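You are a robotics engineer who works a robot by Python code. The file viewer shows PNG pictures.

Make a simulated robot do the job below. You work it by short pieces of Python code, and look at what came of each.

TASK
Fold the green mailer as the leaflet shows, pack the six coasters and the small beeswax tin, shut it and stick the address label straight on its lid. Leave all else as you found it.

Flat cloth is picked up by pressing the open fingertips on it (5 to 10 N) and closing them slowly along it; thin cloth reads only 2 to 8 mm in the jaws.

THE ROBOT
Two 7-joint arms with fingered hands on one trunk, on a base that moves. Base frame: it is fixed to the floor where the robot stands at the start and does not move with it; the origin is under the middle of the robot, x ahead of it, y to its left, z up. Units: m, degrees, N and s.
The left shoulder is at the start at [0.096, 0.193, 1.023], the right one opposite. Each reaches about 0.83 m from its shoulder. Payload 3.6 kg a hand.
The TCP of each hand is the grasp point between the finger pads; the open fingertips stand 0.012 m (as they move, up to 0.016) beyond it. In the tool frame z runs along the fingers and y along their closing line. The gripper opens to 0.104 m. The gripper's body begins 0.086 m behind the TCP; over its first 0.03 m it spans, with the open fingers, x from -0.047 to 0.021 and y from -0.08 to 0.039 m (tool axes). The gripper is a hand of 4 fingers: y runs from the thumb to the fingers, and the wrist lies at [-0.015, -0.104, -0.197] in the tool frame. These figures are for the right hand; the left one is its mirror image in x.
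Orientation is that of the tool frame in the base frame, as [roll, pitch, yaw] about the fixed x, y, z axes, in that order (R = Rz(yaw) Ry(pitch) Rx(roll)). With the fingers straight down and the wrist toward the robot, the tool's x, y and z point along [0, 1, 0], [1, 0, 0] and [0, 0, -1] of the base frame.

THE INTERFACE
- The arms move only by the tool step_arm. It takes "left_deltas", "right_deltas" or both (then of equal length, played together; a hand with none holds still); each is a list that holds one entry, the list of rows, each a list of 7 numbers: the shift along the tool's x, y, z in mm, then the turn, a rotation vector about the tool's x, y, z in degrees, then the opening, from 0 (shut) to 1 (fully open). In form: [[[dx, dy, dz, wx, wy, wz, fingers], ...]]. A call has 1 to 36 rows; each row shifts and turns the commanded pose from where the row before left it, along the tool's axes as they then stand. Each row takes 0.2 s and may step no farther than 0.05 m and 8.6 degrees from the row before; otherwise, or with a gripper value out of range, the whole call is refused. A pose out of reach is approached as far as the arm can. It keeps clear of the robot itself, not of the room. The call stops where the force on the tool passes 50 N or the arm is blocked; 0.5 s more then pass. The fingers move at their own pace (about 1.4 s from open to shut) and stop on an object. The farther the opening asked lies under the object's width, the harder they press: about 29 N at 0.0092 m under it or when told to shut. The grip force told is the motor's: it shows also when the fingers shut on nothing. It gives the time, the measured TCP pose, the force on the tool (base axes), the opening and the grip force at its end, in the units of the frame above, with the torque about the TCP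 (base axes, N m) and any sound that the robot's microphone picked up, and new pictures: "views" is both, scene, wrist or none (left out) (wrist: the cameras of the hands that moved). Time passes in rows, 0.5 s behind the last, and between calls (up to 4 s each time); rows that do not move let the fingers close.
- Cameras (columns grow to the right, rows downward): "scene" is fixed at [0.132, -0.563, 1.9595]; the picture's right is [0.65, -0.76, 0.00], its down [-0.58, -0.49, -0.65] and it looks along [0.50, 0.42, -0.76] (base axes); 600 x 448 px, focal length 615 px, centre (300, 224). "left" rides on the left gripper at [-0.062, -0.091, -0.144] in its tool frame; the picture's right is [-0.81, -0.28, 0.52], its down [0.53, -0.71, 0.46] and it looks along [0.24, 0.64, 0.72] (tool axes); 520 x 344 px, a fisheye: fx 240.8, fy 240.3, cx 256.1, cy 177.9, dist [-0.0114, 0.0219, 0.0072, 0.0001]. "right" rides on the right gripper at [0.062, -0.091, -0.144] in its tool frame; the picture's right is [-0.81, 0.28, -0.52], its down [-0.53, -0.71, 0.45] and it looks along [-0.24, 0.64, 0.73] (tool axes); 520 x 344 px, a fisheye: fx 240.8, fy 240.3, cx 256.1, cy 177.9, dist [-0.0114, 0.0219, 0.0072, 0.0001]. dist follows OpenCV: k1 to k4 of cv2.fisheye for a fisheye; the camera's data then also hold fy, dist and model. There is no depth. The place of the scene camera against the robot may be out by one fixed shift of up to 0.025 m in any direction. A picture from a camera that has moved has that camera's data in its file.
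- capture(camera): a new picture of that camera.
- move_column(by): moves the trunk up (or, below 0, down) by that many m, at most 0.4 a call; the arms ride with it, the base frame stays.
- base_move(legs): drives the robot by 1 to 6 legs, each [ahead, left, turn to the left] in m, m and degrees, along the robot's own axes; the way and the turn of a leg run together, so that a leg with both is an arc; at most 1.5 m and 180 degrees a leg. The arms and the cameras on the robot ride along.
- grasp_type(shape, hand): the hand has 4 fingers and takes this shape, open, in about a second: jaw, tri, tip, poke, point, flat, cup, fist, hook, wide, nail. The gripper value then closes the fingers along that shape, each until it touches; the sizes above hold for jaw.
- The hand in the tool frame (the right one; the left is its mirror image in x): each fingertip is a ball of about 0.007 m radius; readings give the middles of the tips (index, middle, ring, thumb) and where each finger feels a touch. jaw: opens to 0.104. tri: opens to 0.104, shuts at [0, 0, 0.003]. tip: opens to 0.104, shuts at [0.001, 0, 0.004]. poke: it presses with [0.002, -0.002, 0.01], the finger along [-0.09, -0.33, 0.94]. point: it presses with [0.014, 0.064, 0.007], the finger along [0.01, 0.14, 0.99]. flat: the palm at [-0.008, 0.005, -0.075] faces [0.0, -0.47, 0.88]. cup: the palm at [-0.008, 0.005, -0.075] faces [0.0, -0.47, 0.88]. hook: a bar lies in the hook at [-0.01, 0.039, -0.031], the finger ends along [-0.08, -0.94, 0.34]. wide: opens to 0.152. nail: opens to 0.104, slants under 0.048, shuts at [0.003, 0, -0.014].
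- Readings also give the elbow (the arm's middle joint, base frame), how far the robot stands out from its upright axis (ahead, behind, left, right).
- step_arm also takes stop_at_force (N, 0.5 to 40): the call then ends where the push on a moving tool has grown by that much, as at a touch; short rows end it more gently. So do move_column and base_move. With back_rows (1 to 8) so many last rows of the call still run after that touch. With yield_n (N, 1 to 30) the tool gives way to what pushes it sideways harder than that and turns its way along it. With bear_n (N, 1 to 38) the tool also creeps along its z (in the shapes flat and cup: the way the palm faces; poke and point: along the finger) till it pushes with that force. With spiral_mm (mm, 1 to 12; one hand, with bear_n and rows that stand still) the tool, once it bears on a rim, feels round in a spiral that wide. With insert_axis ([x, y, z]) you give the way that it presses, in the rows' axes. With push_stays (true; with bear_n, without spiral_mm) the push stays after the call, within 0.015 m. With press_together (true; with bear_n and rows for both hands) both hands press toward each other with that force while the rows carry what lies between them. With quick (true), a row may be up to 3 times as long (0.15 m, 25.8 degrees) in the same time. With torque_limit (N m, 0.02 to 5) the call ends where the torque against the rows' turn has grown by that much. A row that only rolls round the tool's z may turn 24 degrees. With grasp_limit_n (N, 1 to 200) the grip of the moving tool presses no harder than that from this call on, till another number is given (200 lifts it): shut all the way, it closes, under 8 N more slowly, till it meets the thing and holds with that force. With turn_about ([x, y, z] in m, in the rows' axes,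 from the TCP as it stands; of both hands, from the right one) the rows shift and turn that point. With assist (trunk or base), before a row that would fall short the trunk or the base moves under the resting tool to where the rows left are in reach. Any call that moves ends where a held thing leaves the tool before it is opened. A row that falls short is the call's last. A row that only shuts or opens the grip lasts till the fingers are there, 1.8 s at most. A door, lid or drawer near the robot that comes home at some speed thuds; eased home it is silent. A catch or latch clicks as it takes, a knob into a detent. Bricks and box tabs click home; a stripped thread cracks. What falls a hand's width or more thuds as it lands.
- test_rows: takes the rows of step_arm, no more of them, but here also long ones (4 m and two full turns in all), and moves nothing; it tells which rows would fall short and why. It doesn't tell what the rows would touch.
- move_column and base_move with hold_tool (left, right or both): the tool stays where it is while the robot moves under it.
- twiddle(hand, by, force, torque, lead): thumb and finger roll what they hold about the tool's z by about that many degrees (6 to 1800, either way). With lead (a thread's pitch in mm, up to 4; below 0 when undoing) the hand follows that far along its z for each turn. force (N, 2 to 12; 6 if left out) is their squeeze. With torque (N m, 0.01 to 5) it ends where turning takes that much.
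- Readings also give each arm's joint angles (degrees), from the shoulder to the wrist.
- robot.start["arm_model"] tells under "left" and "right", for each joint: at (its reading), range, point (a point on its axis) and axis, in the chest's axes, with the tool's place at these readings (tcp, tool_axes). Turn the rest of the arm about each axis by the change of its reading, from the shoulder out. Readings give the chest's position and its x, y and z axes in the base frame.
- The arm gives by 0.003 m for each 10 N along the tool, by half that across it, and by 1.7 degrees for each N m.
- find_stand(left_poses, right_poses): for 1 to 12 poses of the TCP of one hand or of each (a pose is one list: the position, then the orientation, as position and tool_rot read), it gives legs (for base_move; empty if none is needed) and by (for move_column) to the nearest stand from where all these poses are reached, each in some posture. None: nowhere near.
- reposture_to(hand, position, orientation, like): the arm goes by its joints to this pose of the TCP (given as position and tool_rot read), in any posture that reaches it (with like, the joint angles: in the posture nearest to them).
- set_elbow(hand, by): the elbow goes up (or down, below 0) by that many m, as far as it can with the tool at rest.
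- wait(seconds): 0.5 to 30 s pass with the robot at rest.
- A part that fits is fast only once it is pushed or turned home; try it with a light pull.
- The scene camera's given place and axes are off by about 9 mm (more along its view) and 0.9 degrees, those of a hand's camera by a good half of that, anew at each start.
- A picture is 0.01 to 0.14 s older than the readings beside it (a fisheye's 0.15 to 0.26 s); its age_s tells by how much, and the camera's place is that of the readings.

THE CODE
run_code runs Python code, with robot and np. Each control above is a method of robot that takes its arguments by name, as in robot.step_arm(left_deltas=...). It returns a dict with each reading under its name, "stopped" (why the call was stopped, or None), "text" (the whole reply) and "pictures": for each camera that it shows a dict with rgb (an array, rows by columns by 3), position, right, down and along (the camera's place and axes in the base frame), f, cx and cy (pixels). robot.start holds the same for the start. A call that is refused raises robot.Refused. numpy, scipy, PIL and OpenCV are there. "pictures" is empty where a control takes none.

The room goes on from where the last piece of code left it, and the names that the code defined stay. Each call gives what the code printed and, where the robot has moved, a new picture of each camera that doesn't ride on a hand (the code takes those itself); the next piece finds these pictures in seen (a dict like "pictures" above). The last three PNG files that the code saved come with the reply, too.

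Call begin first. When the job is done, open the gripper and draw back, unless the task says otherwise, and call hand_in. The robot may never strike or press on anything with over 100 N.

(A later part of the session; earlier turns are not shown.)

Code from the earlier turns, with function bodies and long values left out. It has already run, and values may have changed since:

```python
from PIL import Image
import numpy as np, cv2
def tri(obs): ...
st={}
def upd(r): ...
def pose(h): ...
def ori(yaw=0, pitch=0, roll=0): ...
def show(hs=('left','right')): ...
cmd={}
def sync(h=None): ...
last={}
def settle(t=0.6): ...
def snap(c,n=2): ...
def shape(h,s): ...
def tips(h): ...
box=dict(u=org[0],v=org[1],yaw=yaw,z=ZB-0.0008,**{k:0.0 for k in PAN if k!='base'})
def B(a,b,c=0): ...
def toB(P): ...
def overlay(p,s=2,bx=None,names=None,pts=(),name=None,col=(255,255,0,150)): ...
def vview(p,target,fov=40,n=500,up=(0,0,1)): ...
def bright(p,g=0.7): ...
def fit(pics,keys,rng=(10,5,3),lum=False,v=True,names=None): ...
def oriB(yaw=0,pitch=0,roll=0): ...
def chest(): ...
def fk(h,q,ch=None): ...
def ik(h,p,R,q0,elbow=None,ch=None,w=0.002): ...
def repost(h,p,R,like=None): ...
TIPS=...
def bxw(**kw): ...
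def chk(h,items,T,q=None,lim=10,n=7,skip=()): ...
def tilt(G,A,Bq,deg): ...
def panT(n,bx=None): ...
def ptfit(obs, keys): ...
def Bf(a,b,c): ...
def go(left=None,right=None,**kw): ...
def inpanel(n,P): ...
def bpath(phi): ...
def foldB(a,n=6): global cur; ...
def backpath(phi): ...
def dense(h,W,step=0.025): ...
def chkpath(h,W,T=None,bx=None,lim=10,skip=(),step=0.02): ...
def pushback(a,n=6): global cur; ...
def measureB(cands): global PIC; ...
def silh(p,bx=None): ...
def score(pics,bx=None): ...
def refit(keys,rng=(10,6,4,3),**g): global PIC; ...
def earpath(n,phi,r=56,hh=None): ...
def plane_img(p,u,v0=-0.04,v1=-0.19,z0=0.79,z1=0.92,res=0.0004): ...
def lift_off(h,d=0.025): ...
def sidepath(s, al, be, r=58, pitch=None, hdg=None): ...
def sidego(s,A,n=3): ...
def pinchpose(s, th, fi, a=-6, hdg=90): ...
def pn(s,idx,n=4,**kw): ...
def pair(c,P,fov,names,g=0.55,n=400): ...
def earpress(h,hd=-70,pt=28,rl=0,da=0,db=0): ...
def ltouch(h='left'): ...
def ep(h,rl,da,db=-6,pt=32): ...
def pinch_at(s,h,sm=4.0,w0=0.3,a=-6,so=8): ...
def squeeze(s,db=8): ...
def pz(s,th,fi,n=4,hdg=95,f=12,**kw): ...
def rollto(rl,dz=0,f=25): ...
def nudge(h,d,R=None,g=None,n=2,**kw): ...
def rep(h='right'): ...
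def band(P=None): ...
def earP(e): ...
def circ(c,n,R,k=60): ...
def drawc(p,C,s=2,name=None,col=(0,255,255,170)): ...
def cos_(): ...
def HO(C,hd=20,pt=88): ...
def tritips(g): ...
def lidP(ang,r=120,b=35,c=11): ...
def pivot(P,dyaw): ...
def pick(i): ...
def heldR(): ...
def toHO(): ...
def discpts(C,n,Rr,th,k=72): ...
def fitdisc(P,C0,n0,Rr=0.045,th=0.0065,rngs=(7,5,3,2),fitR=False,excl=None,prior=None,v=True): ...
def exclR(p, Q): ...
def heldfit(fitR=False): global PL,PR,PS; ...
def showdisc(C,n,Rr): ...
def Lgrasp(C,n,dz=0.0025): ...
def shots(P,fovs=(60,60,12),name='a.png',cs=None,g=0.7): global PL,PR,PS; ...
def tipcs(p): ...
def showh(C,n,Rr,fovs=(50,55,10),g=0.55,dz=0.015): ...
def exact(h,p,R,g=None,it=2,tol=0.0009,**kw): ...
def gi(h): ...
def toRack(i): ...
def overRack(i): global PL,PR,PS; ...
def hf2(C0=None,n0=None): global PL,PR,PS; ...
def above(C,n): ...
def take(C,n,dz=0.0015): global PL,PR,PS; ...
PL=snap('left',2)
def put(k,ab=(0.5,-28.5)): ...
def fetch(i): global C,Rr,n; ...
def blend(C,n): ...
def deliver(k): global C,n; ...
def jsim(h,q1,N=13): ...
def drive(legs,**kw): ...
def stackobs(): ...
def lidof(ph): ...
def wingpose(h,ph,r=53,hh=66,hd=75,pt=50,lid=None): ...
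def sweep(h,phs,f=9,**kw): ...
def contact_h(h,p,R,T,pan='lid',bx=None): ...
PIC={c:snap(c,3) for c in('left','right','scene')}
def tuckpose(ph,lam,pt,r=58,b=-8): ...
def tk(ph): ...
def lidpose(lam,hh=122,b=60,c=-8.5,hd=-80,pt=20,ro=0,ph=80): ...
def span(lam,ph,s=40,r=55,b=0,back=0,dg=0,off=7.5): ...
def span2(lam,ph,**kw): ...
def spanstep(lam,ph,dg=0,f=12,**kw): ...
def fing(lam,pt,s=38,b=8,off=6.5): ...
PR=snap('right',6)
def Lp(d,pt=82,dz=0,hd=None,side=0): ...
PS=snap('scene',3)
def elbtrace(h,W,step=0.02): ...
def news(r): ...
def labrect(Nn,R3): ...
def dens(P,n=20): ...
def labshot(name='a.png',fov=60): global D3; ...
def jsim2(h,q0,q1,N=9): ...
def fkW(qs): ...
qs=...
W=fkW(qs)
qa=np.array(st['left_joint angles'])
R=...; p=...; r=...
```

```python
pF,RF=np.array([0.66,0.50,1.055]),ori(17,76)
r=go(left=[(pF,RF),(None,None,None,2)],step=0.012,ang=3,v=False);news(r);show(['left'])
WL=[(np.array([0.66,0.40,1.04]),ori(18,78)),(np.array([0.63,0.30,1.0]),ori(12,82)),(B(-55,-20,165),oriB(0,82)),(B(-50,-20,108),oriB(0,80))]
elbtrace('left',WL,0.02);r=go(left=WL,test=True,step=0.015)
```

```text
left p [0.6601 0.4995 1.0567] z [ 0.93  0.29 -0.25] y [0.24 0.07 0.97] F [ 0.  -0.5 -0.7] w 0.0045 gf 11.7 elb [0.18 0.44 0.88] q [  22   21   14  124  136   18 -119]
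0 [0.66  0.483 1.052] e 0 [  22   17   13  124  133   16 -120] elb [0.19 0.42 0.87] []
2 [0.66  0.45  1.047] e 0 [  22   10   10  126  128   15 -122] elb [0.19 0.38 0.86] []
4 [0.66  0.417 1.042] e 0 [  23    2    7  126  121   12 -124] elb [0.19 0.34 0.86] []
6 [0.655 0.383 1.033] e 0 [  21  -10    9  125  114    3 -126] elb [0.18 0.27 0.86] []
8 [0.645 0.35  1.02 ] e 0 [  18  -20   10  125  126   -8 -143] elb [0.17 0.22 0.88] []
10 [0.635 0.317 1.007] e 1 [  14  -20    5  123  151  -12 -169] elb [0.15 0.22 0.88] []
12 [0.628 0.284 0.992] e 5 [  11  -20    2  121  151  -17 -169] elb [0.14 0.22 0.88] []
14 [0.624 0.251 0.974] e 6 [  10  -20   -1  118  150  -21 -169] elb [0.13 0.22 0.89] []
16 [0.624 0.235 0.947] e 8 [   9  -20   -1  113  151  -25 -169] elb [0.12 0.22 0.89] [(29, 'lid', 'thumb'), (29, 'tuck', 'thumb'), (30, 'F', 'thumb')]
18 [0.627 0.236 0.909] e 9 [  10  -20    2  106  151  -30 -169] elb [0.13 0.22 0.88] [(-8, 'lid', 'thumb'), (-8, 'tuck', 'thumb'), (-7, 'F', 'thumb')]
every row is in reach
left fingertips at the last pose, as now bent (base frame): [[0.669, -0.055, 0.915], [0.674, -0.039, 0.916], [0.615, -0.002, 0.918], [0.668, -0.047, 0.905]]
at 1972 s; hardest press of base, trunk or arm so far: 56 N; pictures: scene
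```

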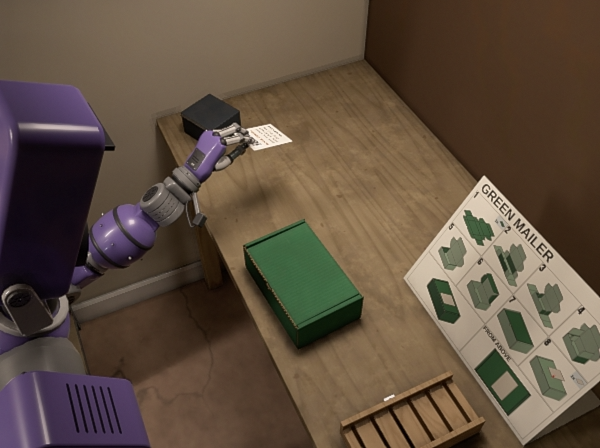

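```python
for w in [(np.array([0.66,0.40,1.045]),ori(22,77)),(np.array([0.63,0.30,1.01]),ori(14,81)),(B(-55,-20,165),oriB(0,82))]:
    r=go(left=[w,(None,None,None,2)],step=0.012,ang=3,v=False);news(r);show(['left'])
gi('left');r=go(left=[(B(-50,-20,108),oriB(0,80))],test=True)
```

```text
left p [0.66   0.3998 1.0451] z [ 0.9   0.37 -0.23] y [0.22 0.09 0.97] F [-0.1 -0.5 -0.4] w 0.0045 gf 11.5 elb [0.2  0.36 0.86] q [  24    7   -3  126  108   28 -114]
left p [0.6301 0.2993 1.0105] z [ 0.96  0.24 -0.16] y [0.15 0.04 0.99] F [0.1 0.5 0.3] w 0.004 gf 12.1 elb [0.17 0.38 0.87] q [ 19  12 -21 124  79  37 -87]
left p [0.6221 0.2337 0.9675] z [ 0.99  0.09 -0.15] y [0.15 0.01 0.99] F [ 0.   0.4 -0.5] w 0.0036 gf 12.4 elb [0.17 0.39 0.87] q [ 20  15 -31 116  67  42 -72]
left w 3.6 gf 12.4 F [ 0.1  0.4 -0.5] [[-8.6, 5.4, 2.5], [7.8, 7.0, 2.1], [0.0, -4.5, 0.1]] [[-0.0085, 0.0008, 0.0023], [0.0079, 0.0021, 0.0019], None, [-0.0004, 0.0007, 0.0023]]
every row is in reach
left fingertips at the last pose, as now bent (base frame): [[0.669, -0.055, 0.915], [0.674, -0.04, 0.917], [0.615, -0.001, 0.918], [0.668, -0.046, 0.905]]
at 1979 s; hardest press of base, trunk or arm so far: 56 N; pictures: scene
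```

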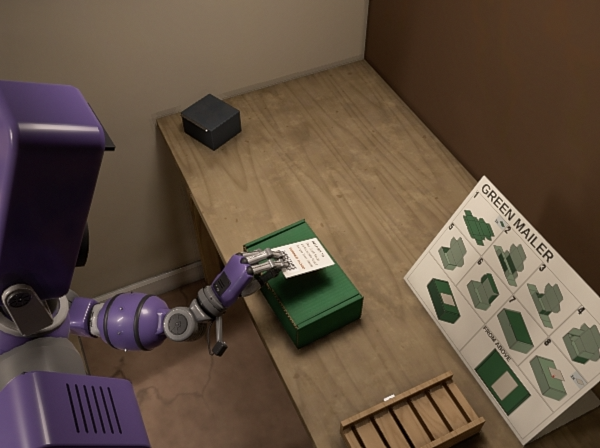

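```python
shape('right','poke');settle();sync('right')
WRr=[(np.array([0.64,-0.10,0.98]),ori(25,20)),(B(45,-125,150),oriB(55,20)),(None,None,None,2)]
chkpath('right',WRr,T=TIPS['poke'],lim=40);r=go(right=WRr,test=True)
r=go(right=WRr,step=0.02,ang=5);news(r)
refit(['u','v','yaw','lid'])
p,R=pose('left');LC=p+R[:,2]*0.05
VR=vview(PIC['right'],LC-[0,0,0.03],70,1000);VS=vview(PIC['scene'],LC-[0,0,0.03],14,1000)
overlay(VR,1,name='a.png',names=['lid','F','sR','sL']);overlay(VS,1,name='b.png',names=['lid','F','sR','sL'])
```

```text
n 26 ikerr 6 elb v -0.37..-0.22 [-63 144  78  88 -73  20 160] []
every row is in reach
right fingertips at the last pose, as now bent (base frame): [[0.724, -0.174, 0.949], [0.713, -0.195, 0.995], [0.717, -0.212, 1.001], [0.706, -0.181, 0.989]]
right p [0.7304 0.1384 0.9502] z [ 0.17  0.29 -0.94] y [0.47 0.81 0.34] F [-0.5 -0.1  0. ] w 0.0 gf 0.1 elb [ 0.47 -0.21  1.19] q [-57 147  68  86 -58  16 150]
fit {'u': 0.6776, 'v': 0.2589, 'yaw': 4.2, 'lid': 91.7} n 176 med 0.51 {'lid': 37}
at 1987 s; hardest press of base, trunk or arm so far: 56 N; pictures: scene, a.png, b.png
```

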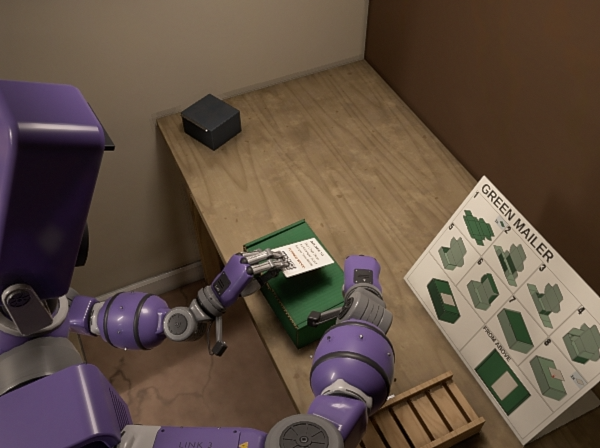

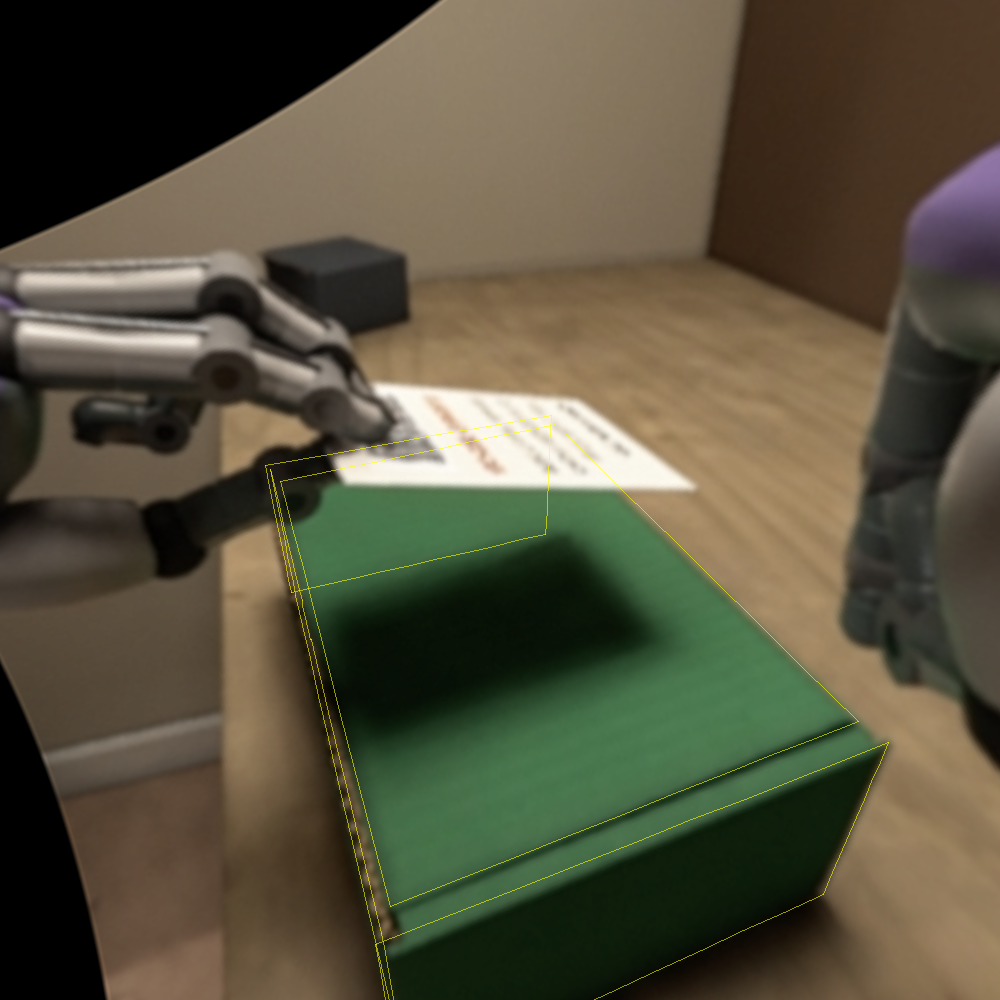

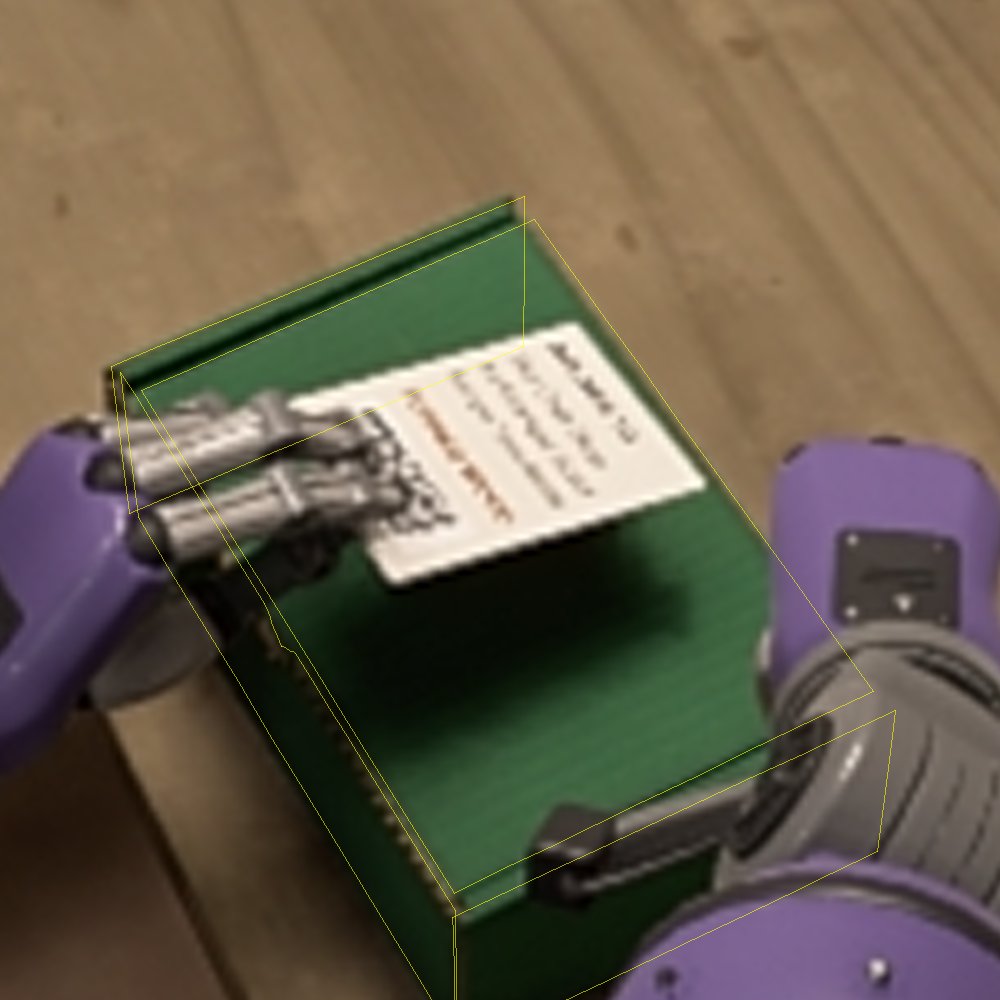

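```python
pl,Rl_=pose('left')
for a,b in (((578,398),(578,320)),((698,489),(708,485)),((343,484),(395,585))):
    x,e=tri([(VR,*a),(VS,*b)]);print(toB(x).round(1),np.round(e,4),'in tool',((x-pl)@Rl_*1000).round(1))
print(toB(pl))
WRr=[(np.array([0.68,-0.05,0.99]),ori(40,20)),(np.array([0.66,-0.18,1.02]),ori(20,15)),(None,None,None,2)]
r=go(right=WRr,step=0.02,ang=5);news(r)
p,R=pose('right');qR,e,pts=ik('right',p,R,np.array([30,25,-10,100,20,-70,0.]),w=0.05);print(qR.round(),e);jsim('right',qR,9)
```

```text
[ 43.4  24.  139.1] [0.0005 0.0005] in tool [ 43.3 -12.  104.4]
[ 47.1 -52.2 139.3] [0.0001 0.0001] in tool [-33.  -11.5 106.7]
[-63.7 -59.3 169.6] [0.0002 0.0002] in tool [-38.2   2.2  -7.4]
[-57.3553 -20.9204 166.2   ]
right p [ 0.6599 -0.1793  1.0207] z [ 0.24  0.09 -0.97] y [0.91 0.33 0.26] F [ 0.  -0.3 -0.4] w 0.0 gf 0.0 elb [ 0.29 -0.3   1.35] q [  6 130  -3 113 -33   1 152]
[ 54.  40.  10. 113.  56. -88.  -5.] 0.04774853180633046
0.00 [ 0.661 -0.18   1.021] elb [ 0.29 -0.3   1.35] []
0.12 [ 0.7   -0.204  1.082] elb [ 0.26 -0.34  1.31] []
0.25 [ 0.718 -0.252  1.13 ] elb [ 0.24 -0.36  1.26] []
0.38 [ 0.718 -0.306  1.148] elb [ 0.22 -0.37  1.21] []
0.50 [ 0.707 -0.344  1.133] elb [ 0.22 -0.37  1.15] []
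0.62 [ 0.694 -0.351  1.095] elb [ 0.23 -0.36  1.1 ] []
0.75 [ 0.684 -0.32   1.053] elb [ 0.26 -0.34  1.05] []
0.88 [ 0.674 -0.257  1.026] elb [ 0.29 -0.31  1.01] []
1.00 [ 0.66  -0.179  1.021] elb [ 0.32 -0.27  0.98] []
at 1991 s; hardest press of base, trunk or arm so far: 56 N; pictures: scene
```

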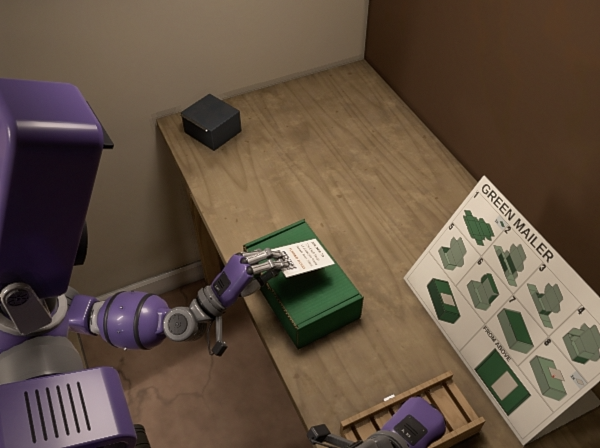

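```python
repost('right',p,R,like=qR);news(last['r'])
WRr=[(np.array([0.70,0.0,0.99]),ori(35,15)),(B(50,-135,150),oriB(55,15)),(None,None,None,2)]
chkpath('right',WRr+[(B(45,-20,95),oriB(55,15))],T=TIPS['poke'],lim=12)
r=go(right=WRr,step=0.02,ang=5);news(r)
box.update(u=0.675,v=0.2598,yaw=5.0,lid=90)
settle();PIC={c:snap(c,4) for c in ('left','right','scene')}
for c in ('right','scene'):
    box.update(u=0.675,v=0.2598,yaw=5.0,lid=90);fit({c:PIC[c]},['u','v','yaw'],rng=(5,3,2),lum=True)
box.update(u=0.675,v=0.2598,yaw=5.0,lid=90)
VR=vview(PIC['right'],B(0,0,90),80,1000);VS=vview(PIC['scene'],B(0,0,90),14,1000)
overlay(VR,1,name='a.png',names=['lid','F','sR','sL']);overlay(VS,1,name='b.png',names=['lid','F','sR','sL'])
```

```text
right p [ 0.6602 -0.1798  1.0207] z [ 0.24  0.09 -0.97] y [0.91 0.33 0.26] F [ 0.2  0.3 -0.5] w 0.0 gf 0.1 elb [ 0.29 -0.32  1.02] q [ 53  56  -1 113  65 -73   4]
n 26 ikerr 0 elb v -0.32..-0.07 [ 77   5 -42  76  51 -60 -18] [(3, 25, 'lid/indextip'), (10, 25, 'lid/index')]
right p [0.7354 0.1282 0.9512] z [ 0.13  0.22 -0.97] y [0.49 0.83 0.26] F [-0.1  0.2  0.2] w 0.0 gf 0.0 elb [ 0.44 -0.15  1.  ] q [ 79  19 -36  84  64 -69 -23]
  err right [-1.806   0.3757  0.2   ] 0.2
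fit {'u': 0.6791, 'v': 0.259, 'yaw': 5.0} n 112 med 0.57 {}
fit {'u': 0.6757, 'v': 0.2592, 'yaw': 5.0} n 47 med 0.22 {}
at 1999 s; hardest press of base, trunk or arm so far: 56 N; pictures: scene, a.png, b.png
```

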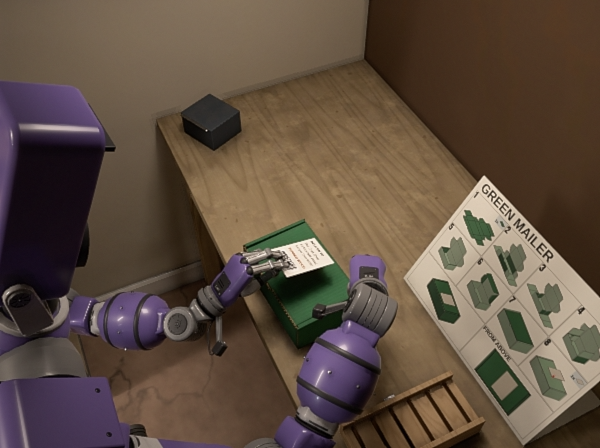

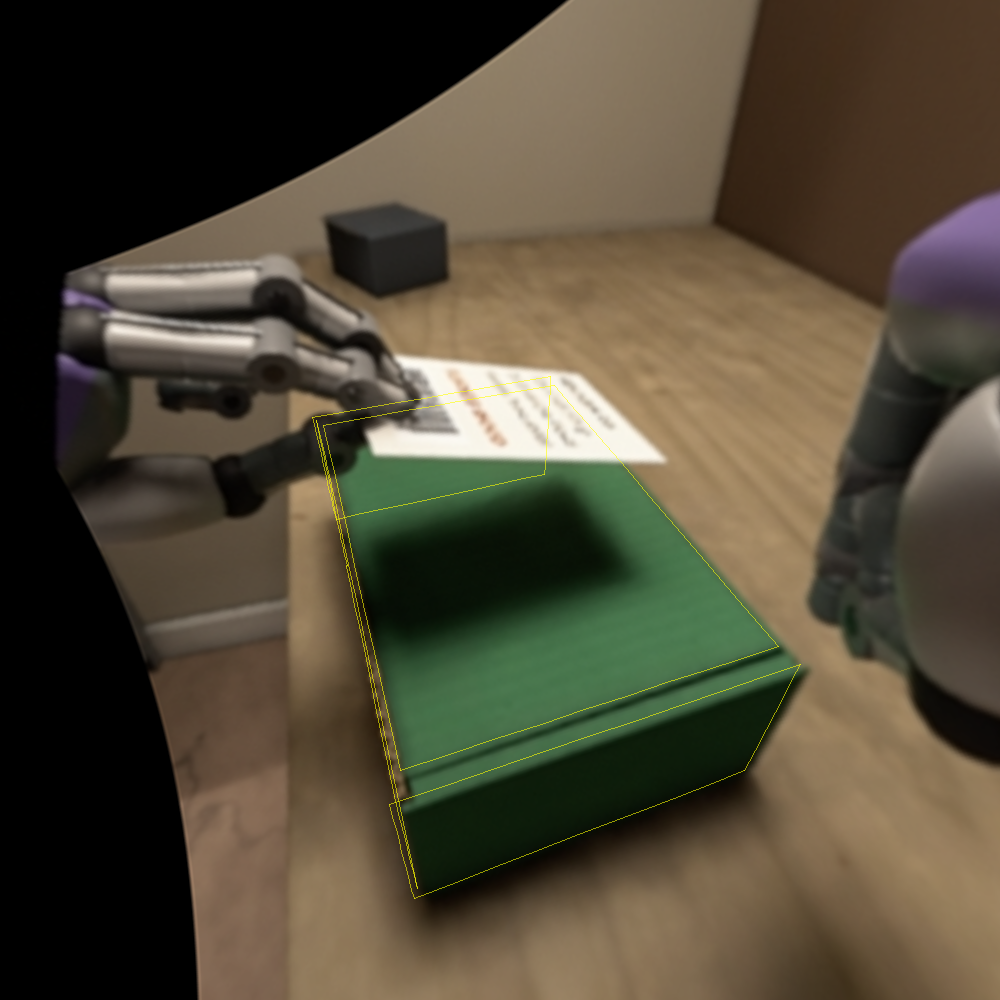

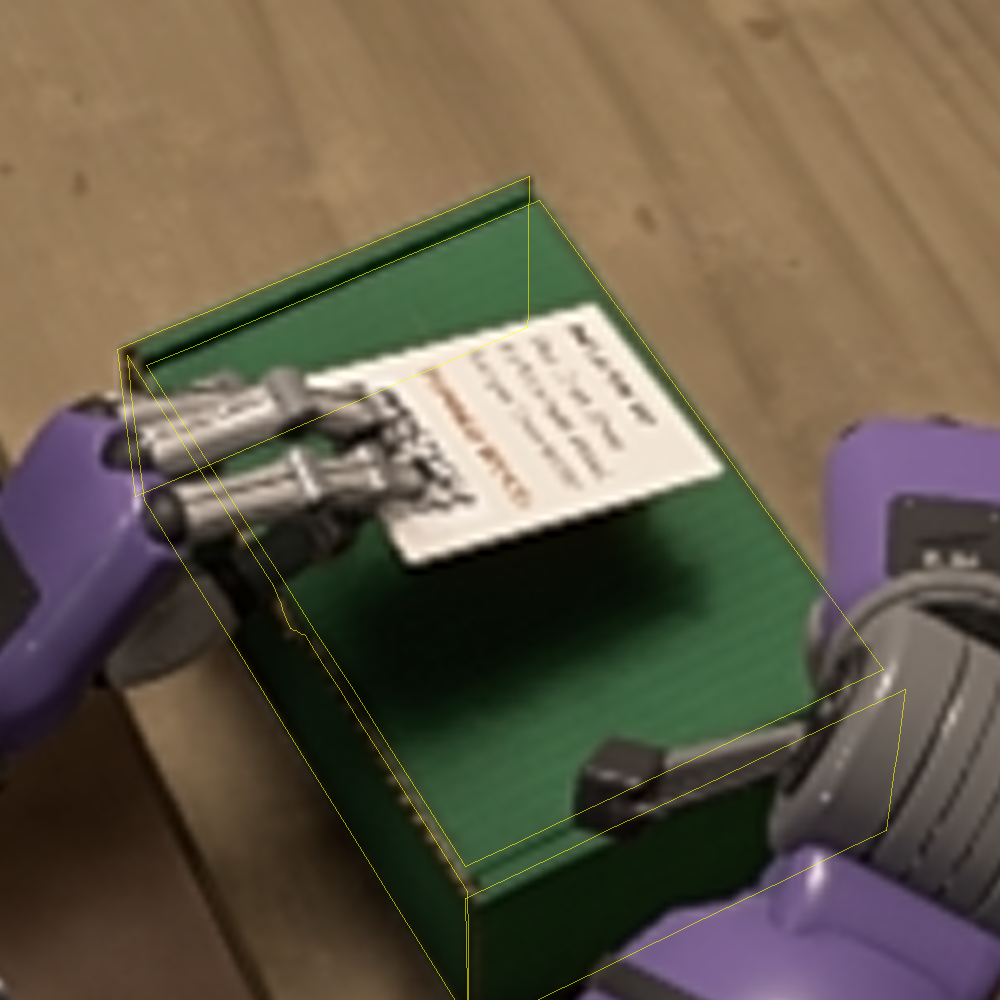

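```python
show()
print(box)
```

```text
left p [0.6219 0.234  0.9672] z [ 0.99  0.09 -0.15] y [0.15 0.01 0.99] F [ 0.2 -0.4  0.4] w 0.0005 gf 11.5 elb [0.17 0.39 0.87] q [ 20  16 -32 116  68  42 -73]
right p [0.7356 0.1281 0.9512] z [ 0.13  0.22 -0.97] y [0.5  0.83 0.26] F [ 0.5 -0.2  0.1] w 0.0 gf 0.1 elb [ 0.44 -0.15  1.  ] q [ 79  19 -36  84  64 -69 -23]
{'u': 0.675, 'v': 0.2598, 'yaw': 5.0, 'z': 0.801, 'F': 90, 'B': 90, 'lid': 90, 'tuck': 90, 'wL': 93.5, 'wR': 95, 'eBL': 90.32720948578135, 'eBR': 90, 'eFL': 92.31178795550964, 'eFR': 90, 'sL': 90, 'tL': 90, 'iL': 90, 'sR': 90.47570319318541, 'tR': 90, 'iR': 90, 'roll': 0, 'pit': 0}
at 1999 s; hardest press of base, trunk or arm so far: 56 N; pictures: none, as the robot has not moved
```

```python
shots(B(0,-20,110),fovs=(70,90,20))
Image.fromarray(PR['rgb']).resize((1040,688),Image.BICUBIC).save('b.png')
Image.fromarray(PL['rgb']).resize((1040,688),Image.BICUBIC).save('c.png')
```

```text
at 2000 s; hardest press of base, trunk or arm so far: 56 N; pictures: scene, a.png, b.png, c.png
```

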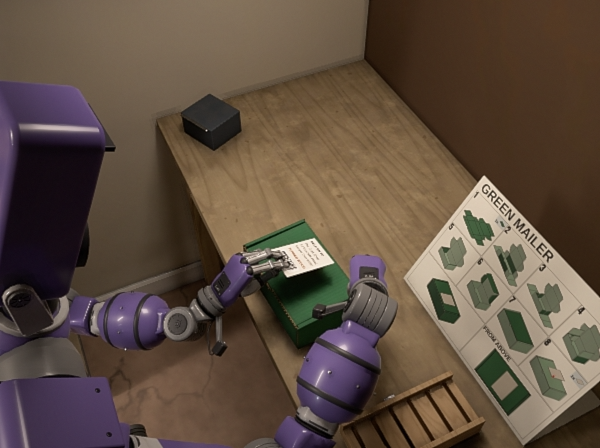

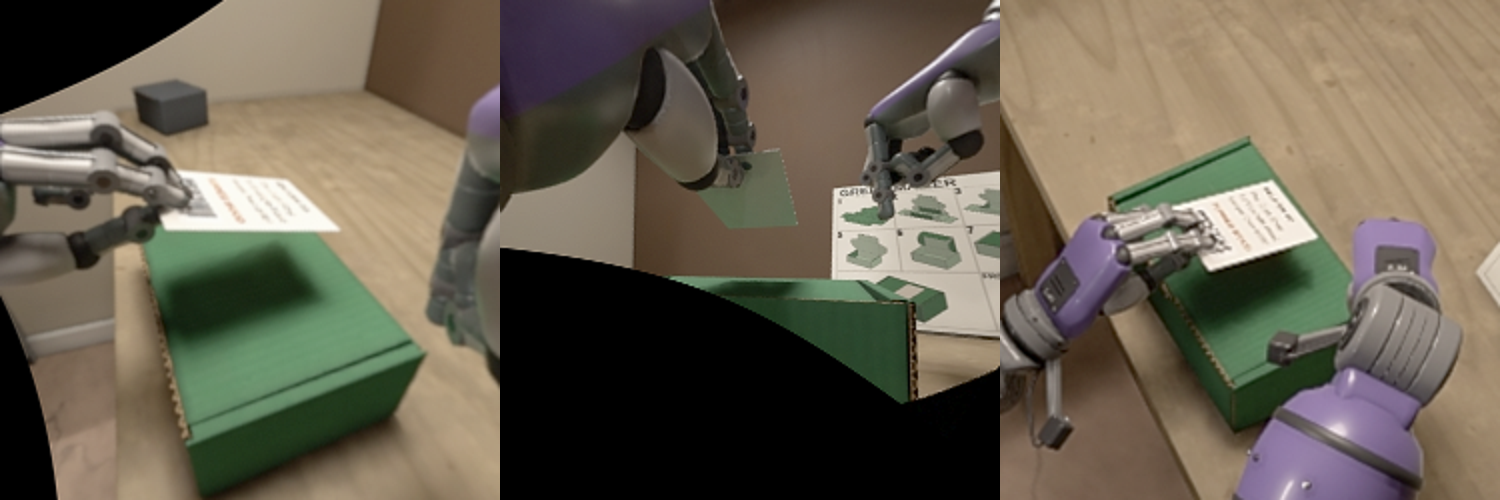

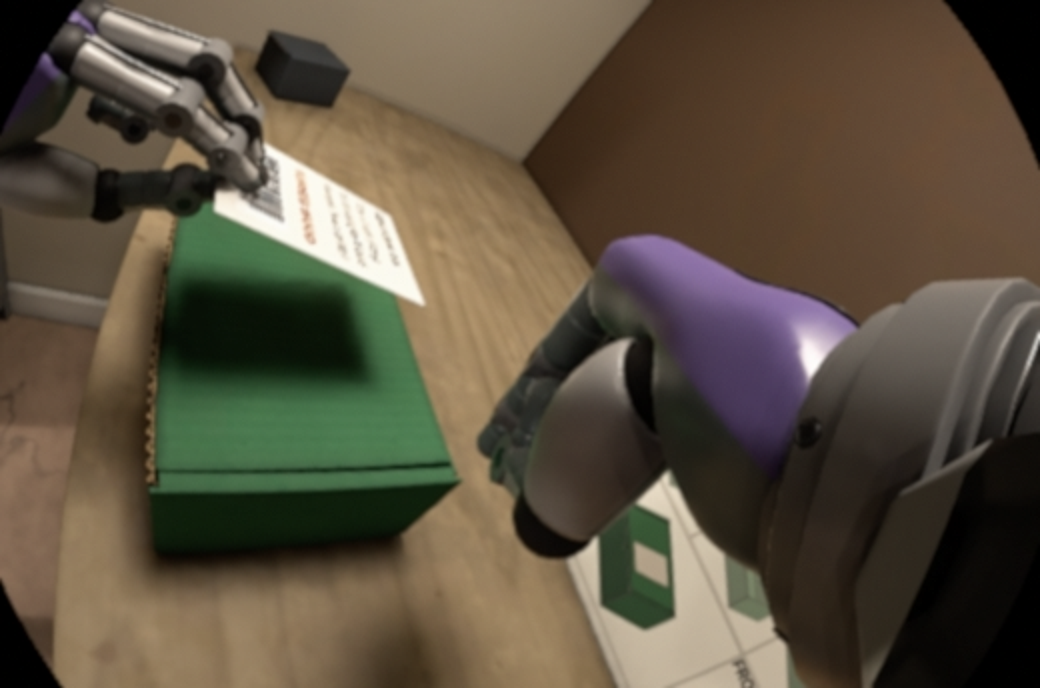

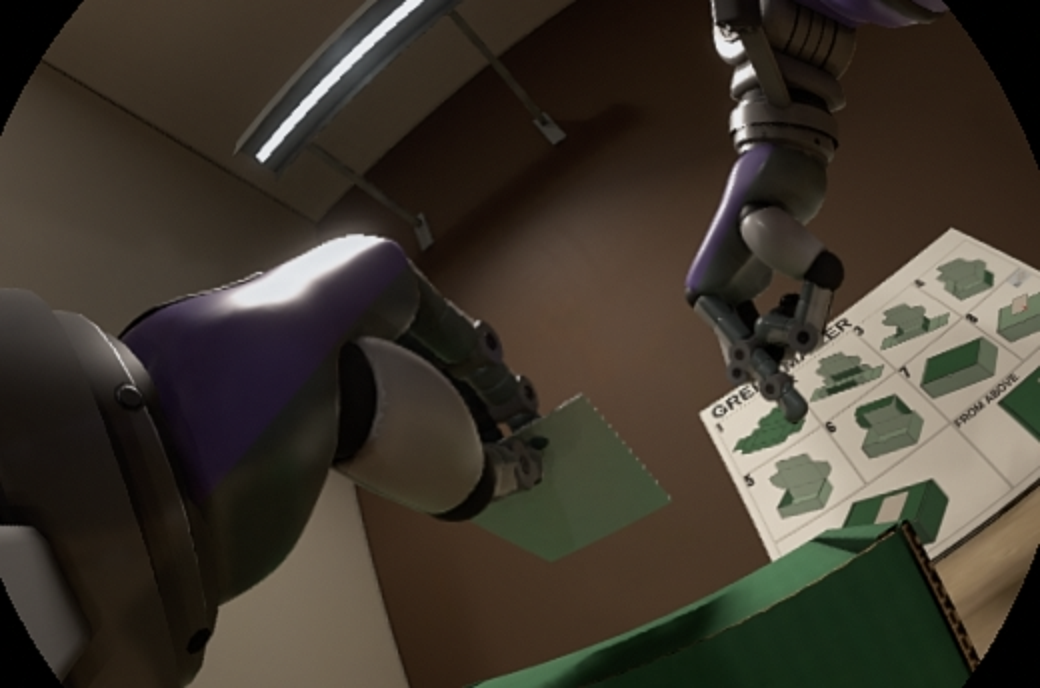

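```python
LT=np.array([(43.3,-12,104.4),(-33,-11.5,106.7),(-38.2,2.2,-7.4),(38.1,1.7,-9.7)])/1000
def labc():
    p,R=pose('left');return np.array([p+R@x for x in list(LT)+[LT[0]]])
def rectB(a0,a1,b0,b1,c): return np.array([B(a0,b0,c),B(a1,b0,c),B(a1,b1,c),B(a0,b1,c),B(a0,b0,c)])
def big(P,fovs=(70,18),cs=None,g=0.7,new=True):
    global PR,PL,PS,VR,VS
    if new: settle();PR=snap('right',3);PS=snap('scene',3)
    VR=vview(bright(PR,g),P,fovs[0],500);VS=vview(bright(PS,g),P,fovs[1],500)
    drawc(VR,cs or [],2).save('a.png');drawc(VS,cs or [],2).save('b.png')
print([toB(x).round(1) for x in labc()])
big(B(0,-20,110),cs=[dens(labc()),dens(rectB(-77.5,77.5,-122,122,82.5)),dens(rectB(-57.5,57.5,-58.5,18.5,82.5))])
```

```text
[array([ 46.2,  22.5, 139. ]), array([ 48.8, -53.8, 139.3]), array([-62. , -59.3, 169.5]), array([-64.7,  17. , 169.2]), array([ 46.2,  22.5, 139. ])]
at 2001 s; hardest press of base, trunk or arm so far: 56 N; pictures: scene, a.png, b.png
```

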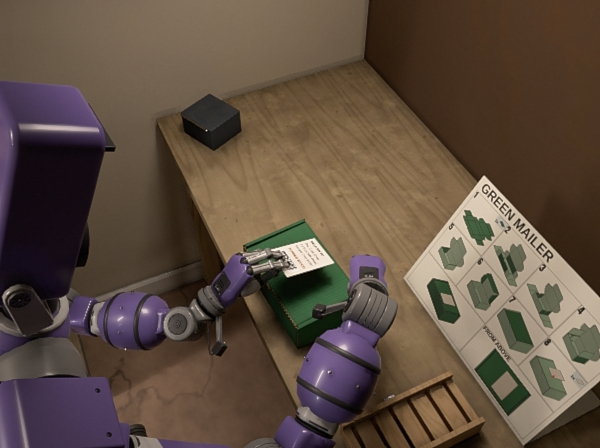

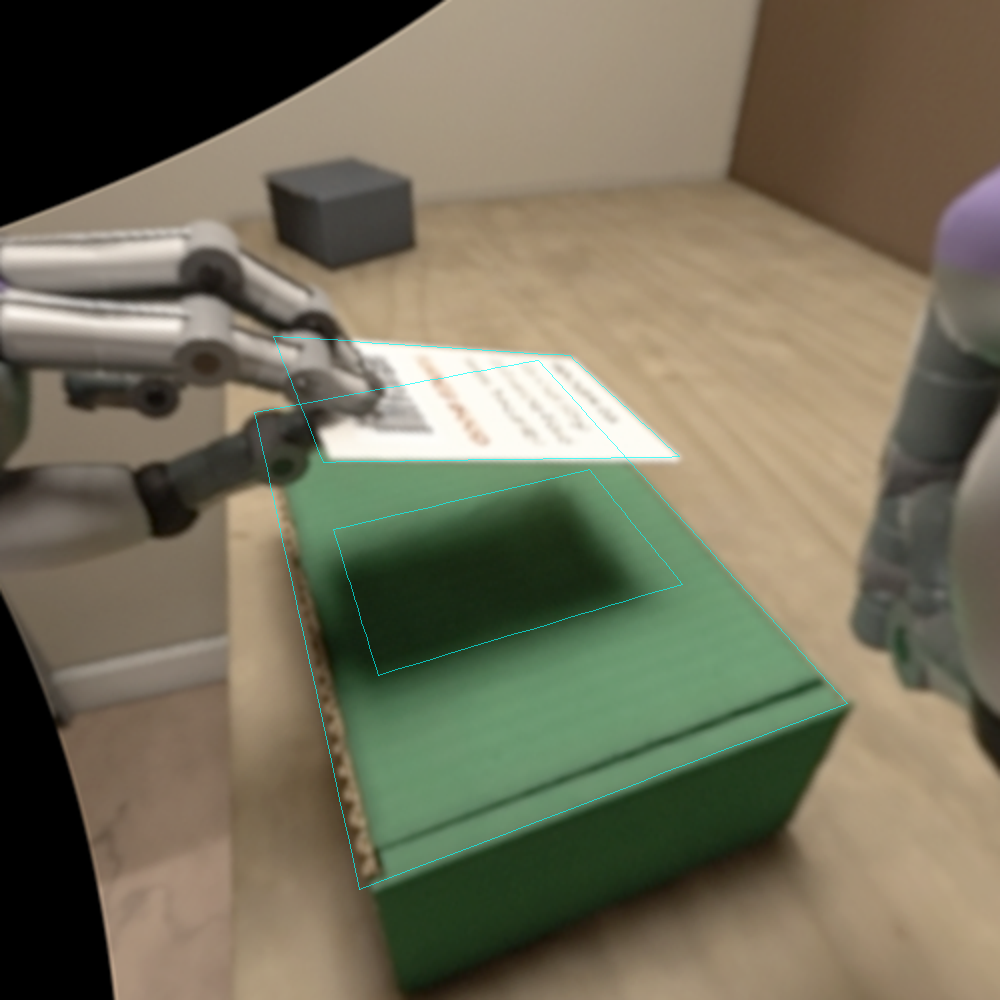

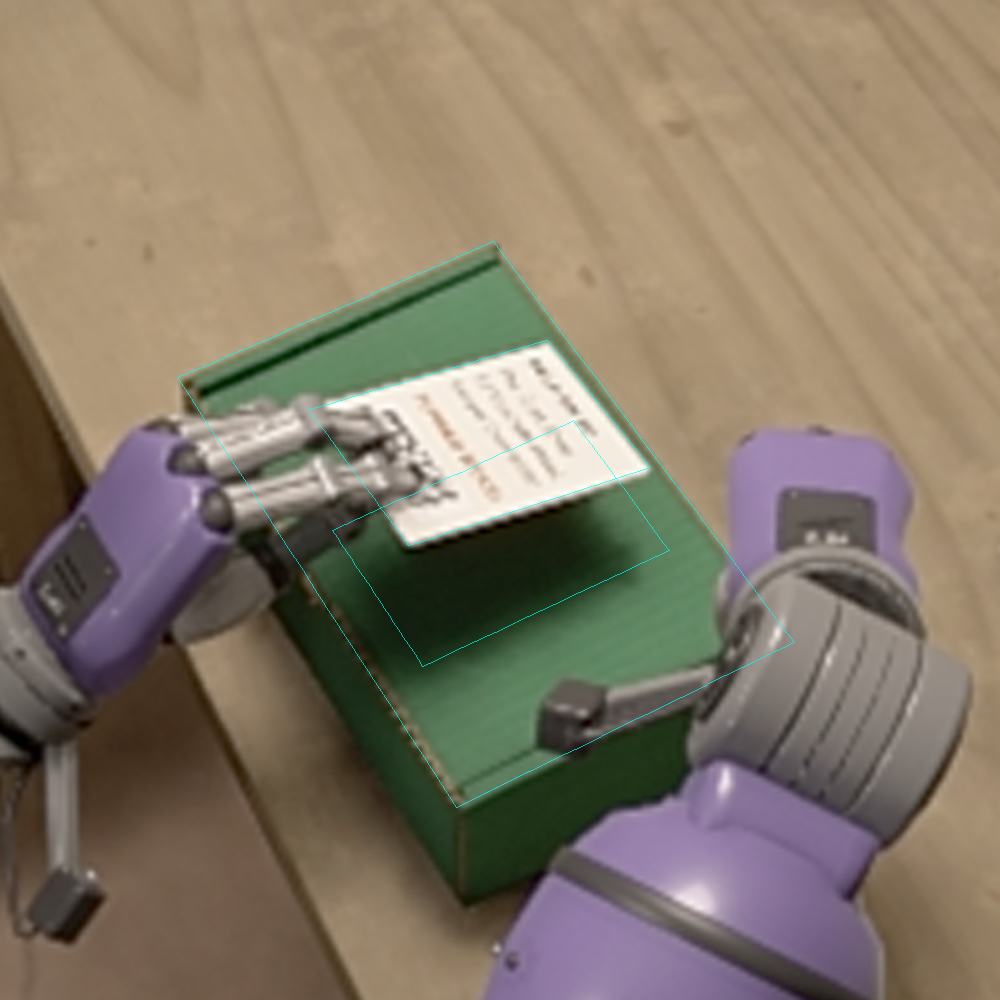

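```python
im=Image.fromarray(PS['rgb']).crop((455,320,600,440)).resize((1160,960),Image.LANCZOS);im.save('a.png')
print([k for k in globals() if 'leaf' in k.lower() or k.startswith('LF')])
```

```text
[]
at 2001 s; hardest press of base, trunk or arm so far: 56 N; pictures: a.png
```

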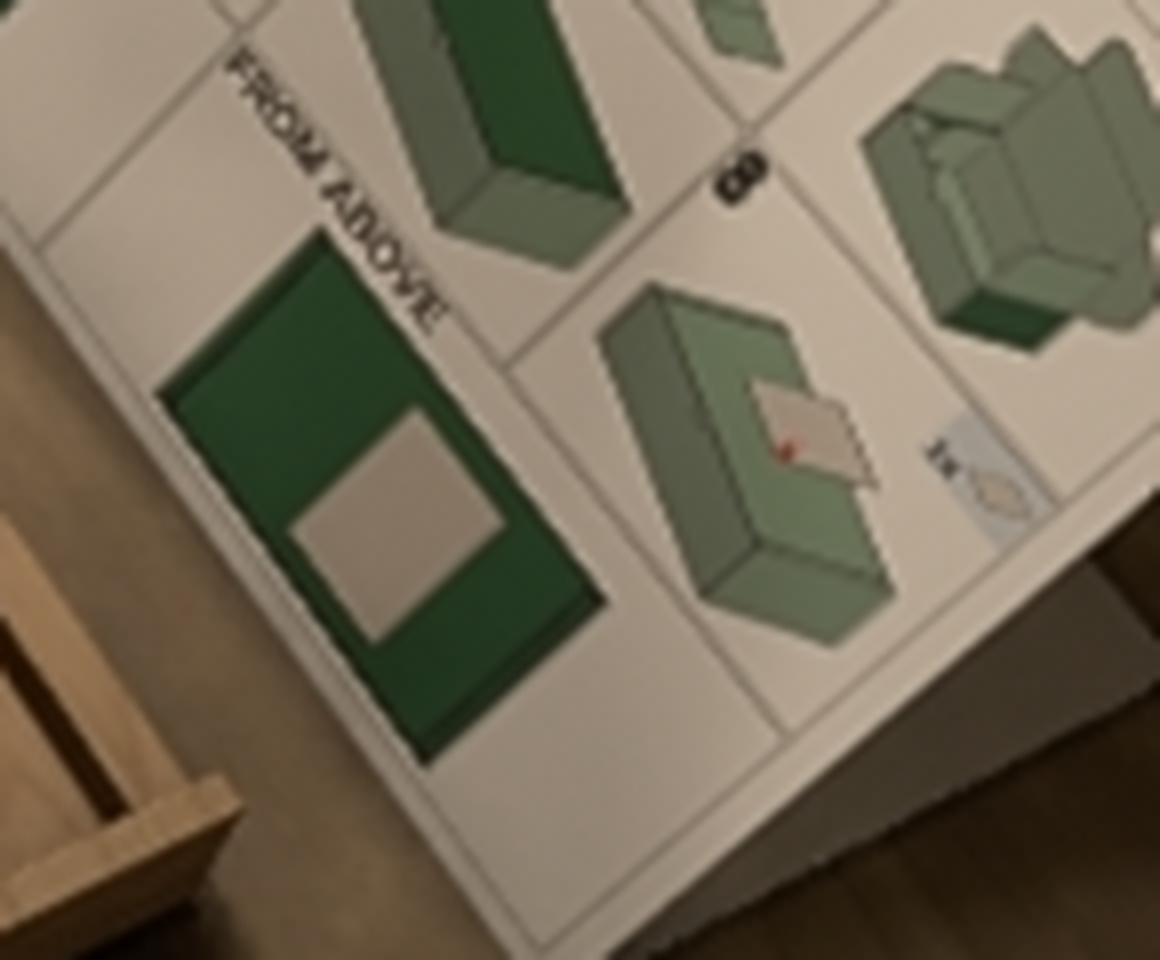

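```python
H=cv2.getPerspectiveTransform(np.float32([(322,227),(608,599),(427,767),(156,394)]),np.float32([(77.5,122),(77.5,-122),(-77.5,-122),(-77.5,122)]))
print(cv2.perspectiveTransform(np.float32([[(416,405),(506,523),(375,645),(289,528)]]),H).round(1))
print(toB(pose('left')[0]), tips('left'))
def labat(p,R): return np.array([toB(p+R@x) for x in LT]).round(1)
for pit in (78,80,82,85):
    R=oriB(-2.0,pit);p=B(-47,-20,112);print(pit,labat(p,R).tolist())
```

```text
[[[ 55.8  17.7]
  [ 55.8 -59. ]
  [-58.1 -58.1]
  [-58.3  17.9]]]
[-55.1761 -21.1196 166.2   ] [[0.6276 0.2253 0.972 ]
 [0.6247 0.2433 0.9719]
 [0.5551 0.2532 0.9727]
 [0.6232 0.2343 0.9632]]
78 [[54.1, 19.8, 78.6], [53.8, -56.5, 78.6], [-55.1, -57.9, 115.7], [-54.8, 18.4, 115.7]]
80 [[55.2, 19.8, 82.1], [54.9, -56.6, 82.1], [-55.2, -57.9, 115.5], [-54.9, 18.4, 115.4]]
82 [[56.2, 19.7, 85.6], [55.8, -56.6, 85.8], [-55.4, -57.9, 115.2], [-55.0, 18.4, 115.0]]
85 [[57.4, 19.7, 90.9], [57.1, -56.7, 91.2], [-55.5, -57.9, 114.8], [-55.2, 18.4, 114.5]]
at 2001 s; hardest press of base, trunk or arm so far: 56 N; pictures: none, as the robot has not moved
```

```python
R=oriB(-2.0,81)
r=go(left=[(B(-47,-21,135),R)],step=0.008,v=False,stop_at_force=5);print(r['stopped'])
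r,e=exact('left',B(-47,-21,118),R,step=0.005);print(r['stopped'],e);show(['left'])
print([toB(x).round(1) for x in labc()[:4]])
big(B(0,-20,95),fovs=(60,16),cs=[dens(labc()),dens(rectB(-77.5,77.5,-122,122,82.5)),dens(rectB(-58.5,56.5,-58.9,18.1,82.5))])
```

```text
None
None [-0.5957 -0.2533 -1.    ]
left p [0.6294 0.2345 0.918 ] z [ 0.99  0.06 -0.16] y [0.16 0.01 0.99] F [ 0.7  0.3 -0.5] w 0.0001 gf 11.7 elb [0.18 0.41 0.87] q [ 22  18 -35 106  63  47 -62]
[array([54.9, 18.9, 88.6]), array([ 54.9, -57.4,  89.1]), array([-55.7, -59.2, 120.5]), array([-55.8,  17.2, 120. ])]
at 2006 s; hardest press of base, trunk or arm so far: 56 N; pictures: scene, a.png, b.png
```

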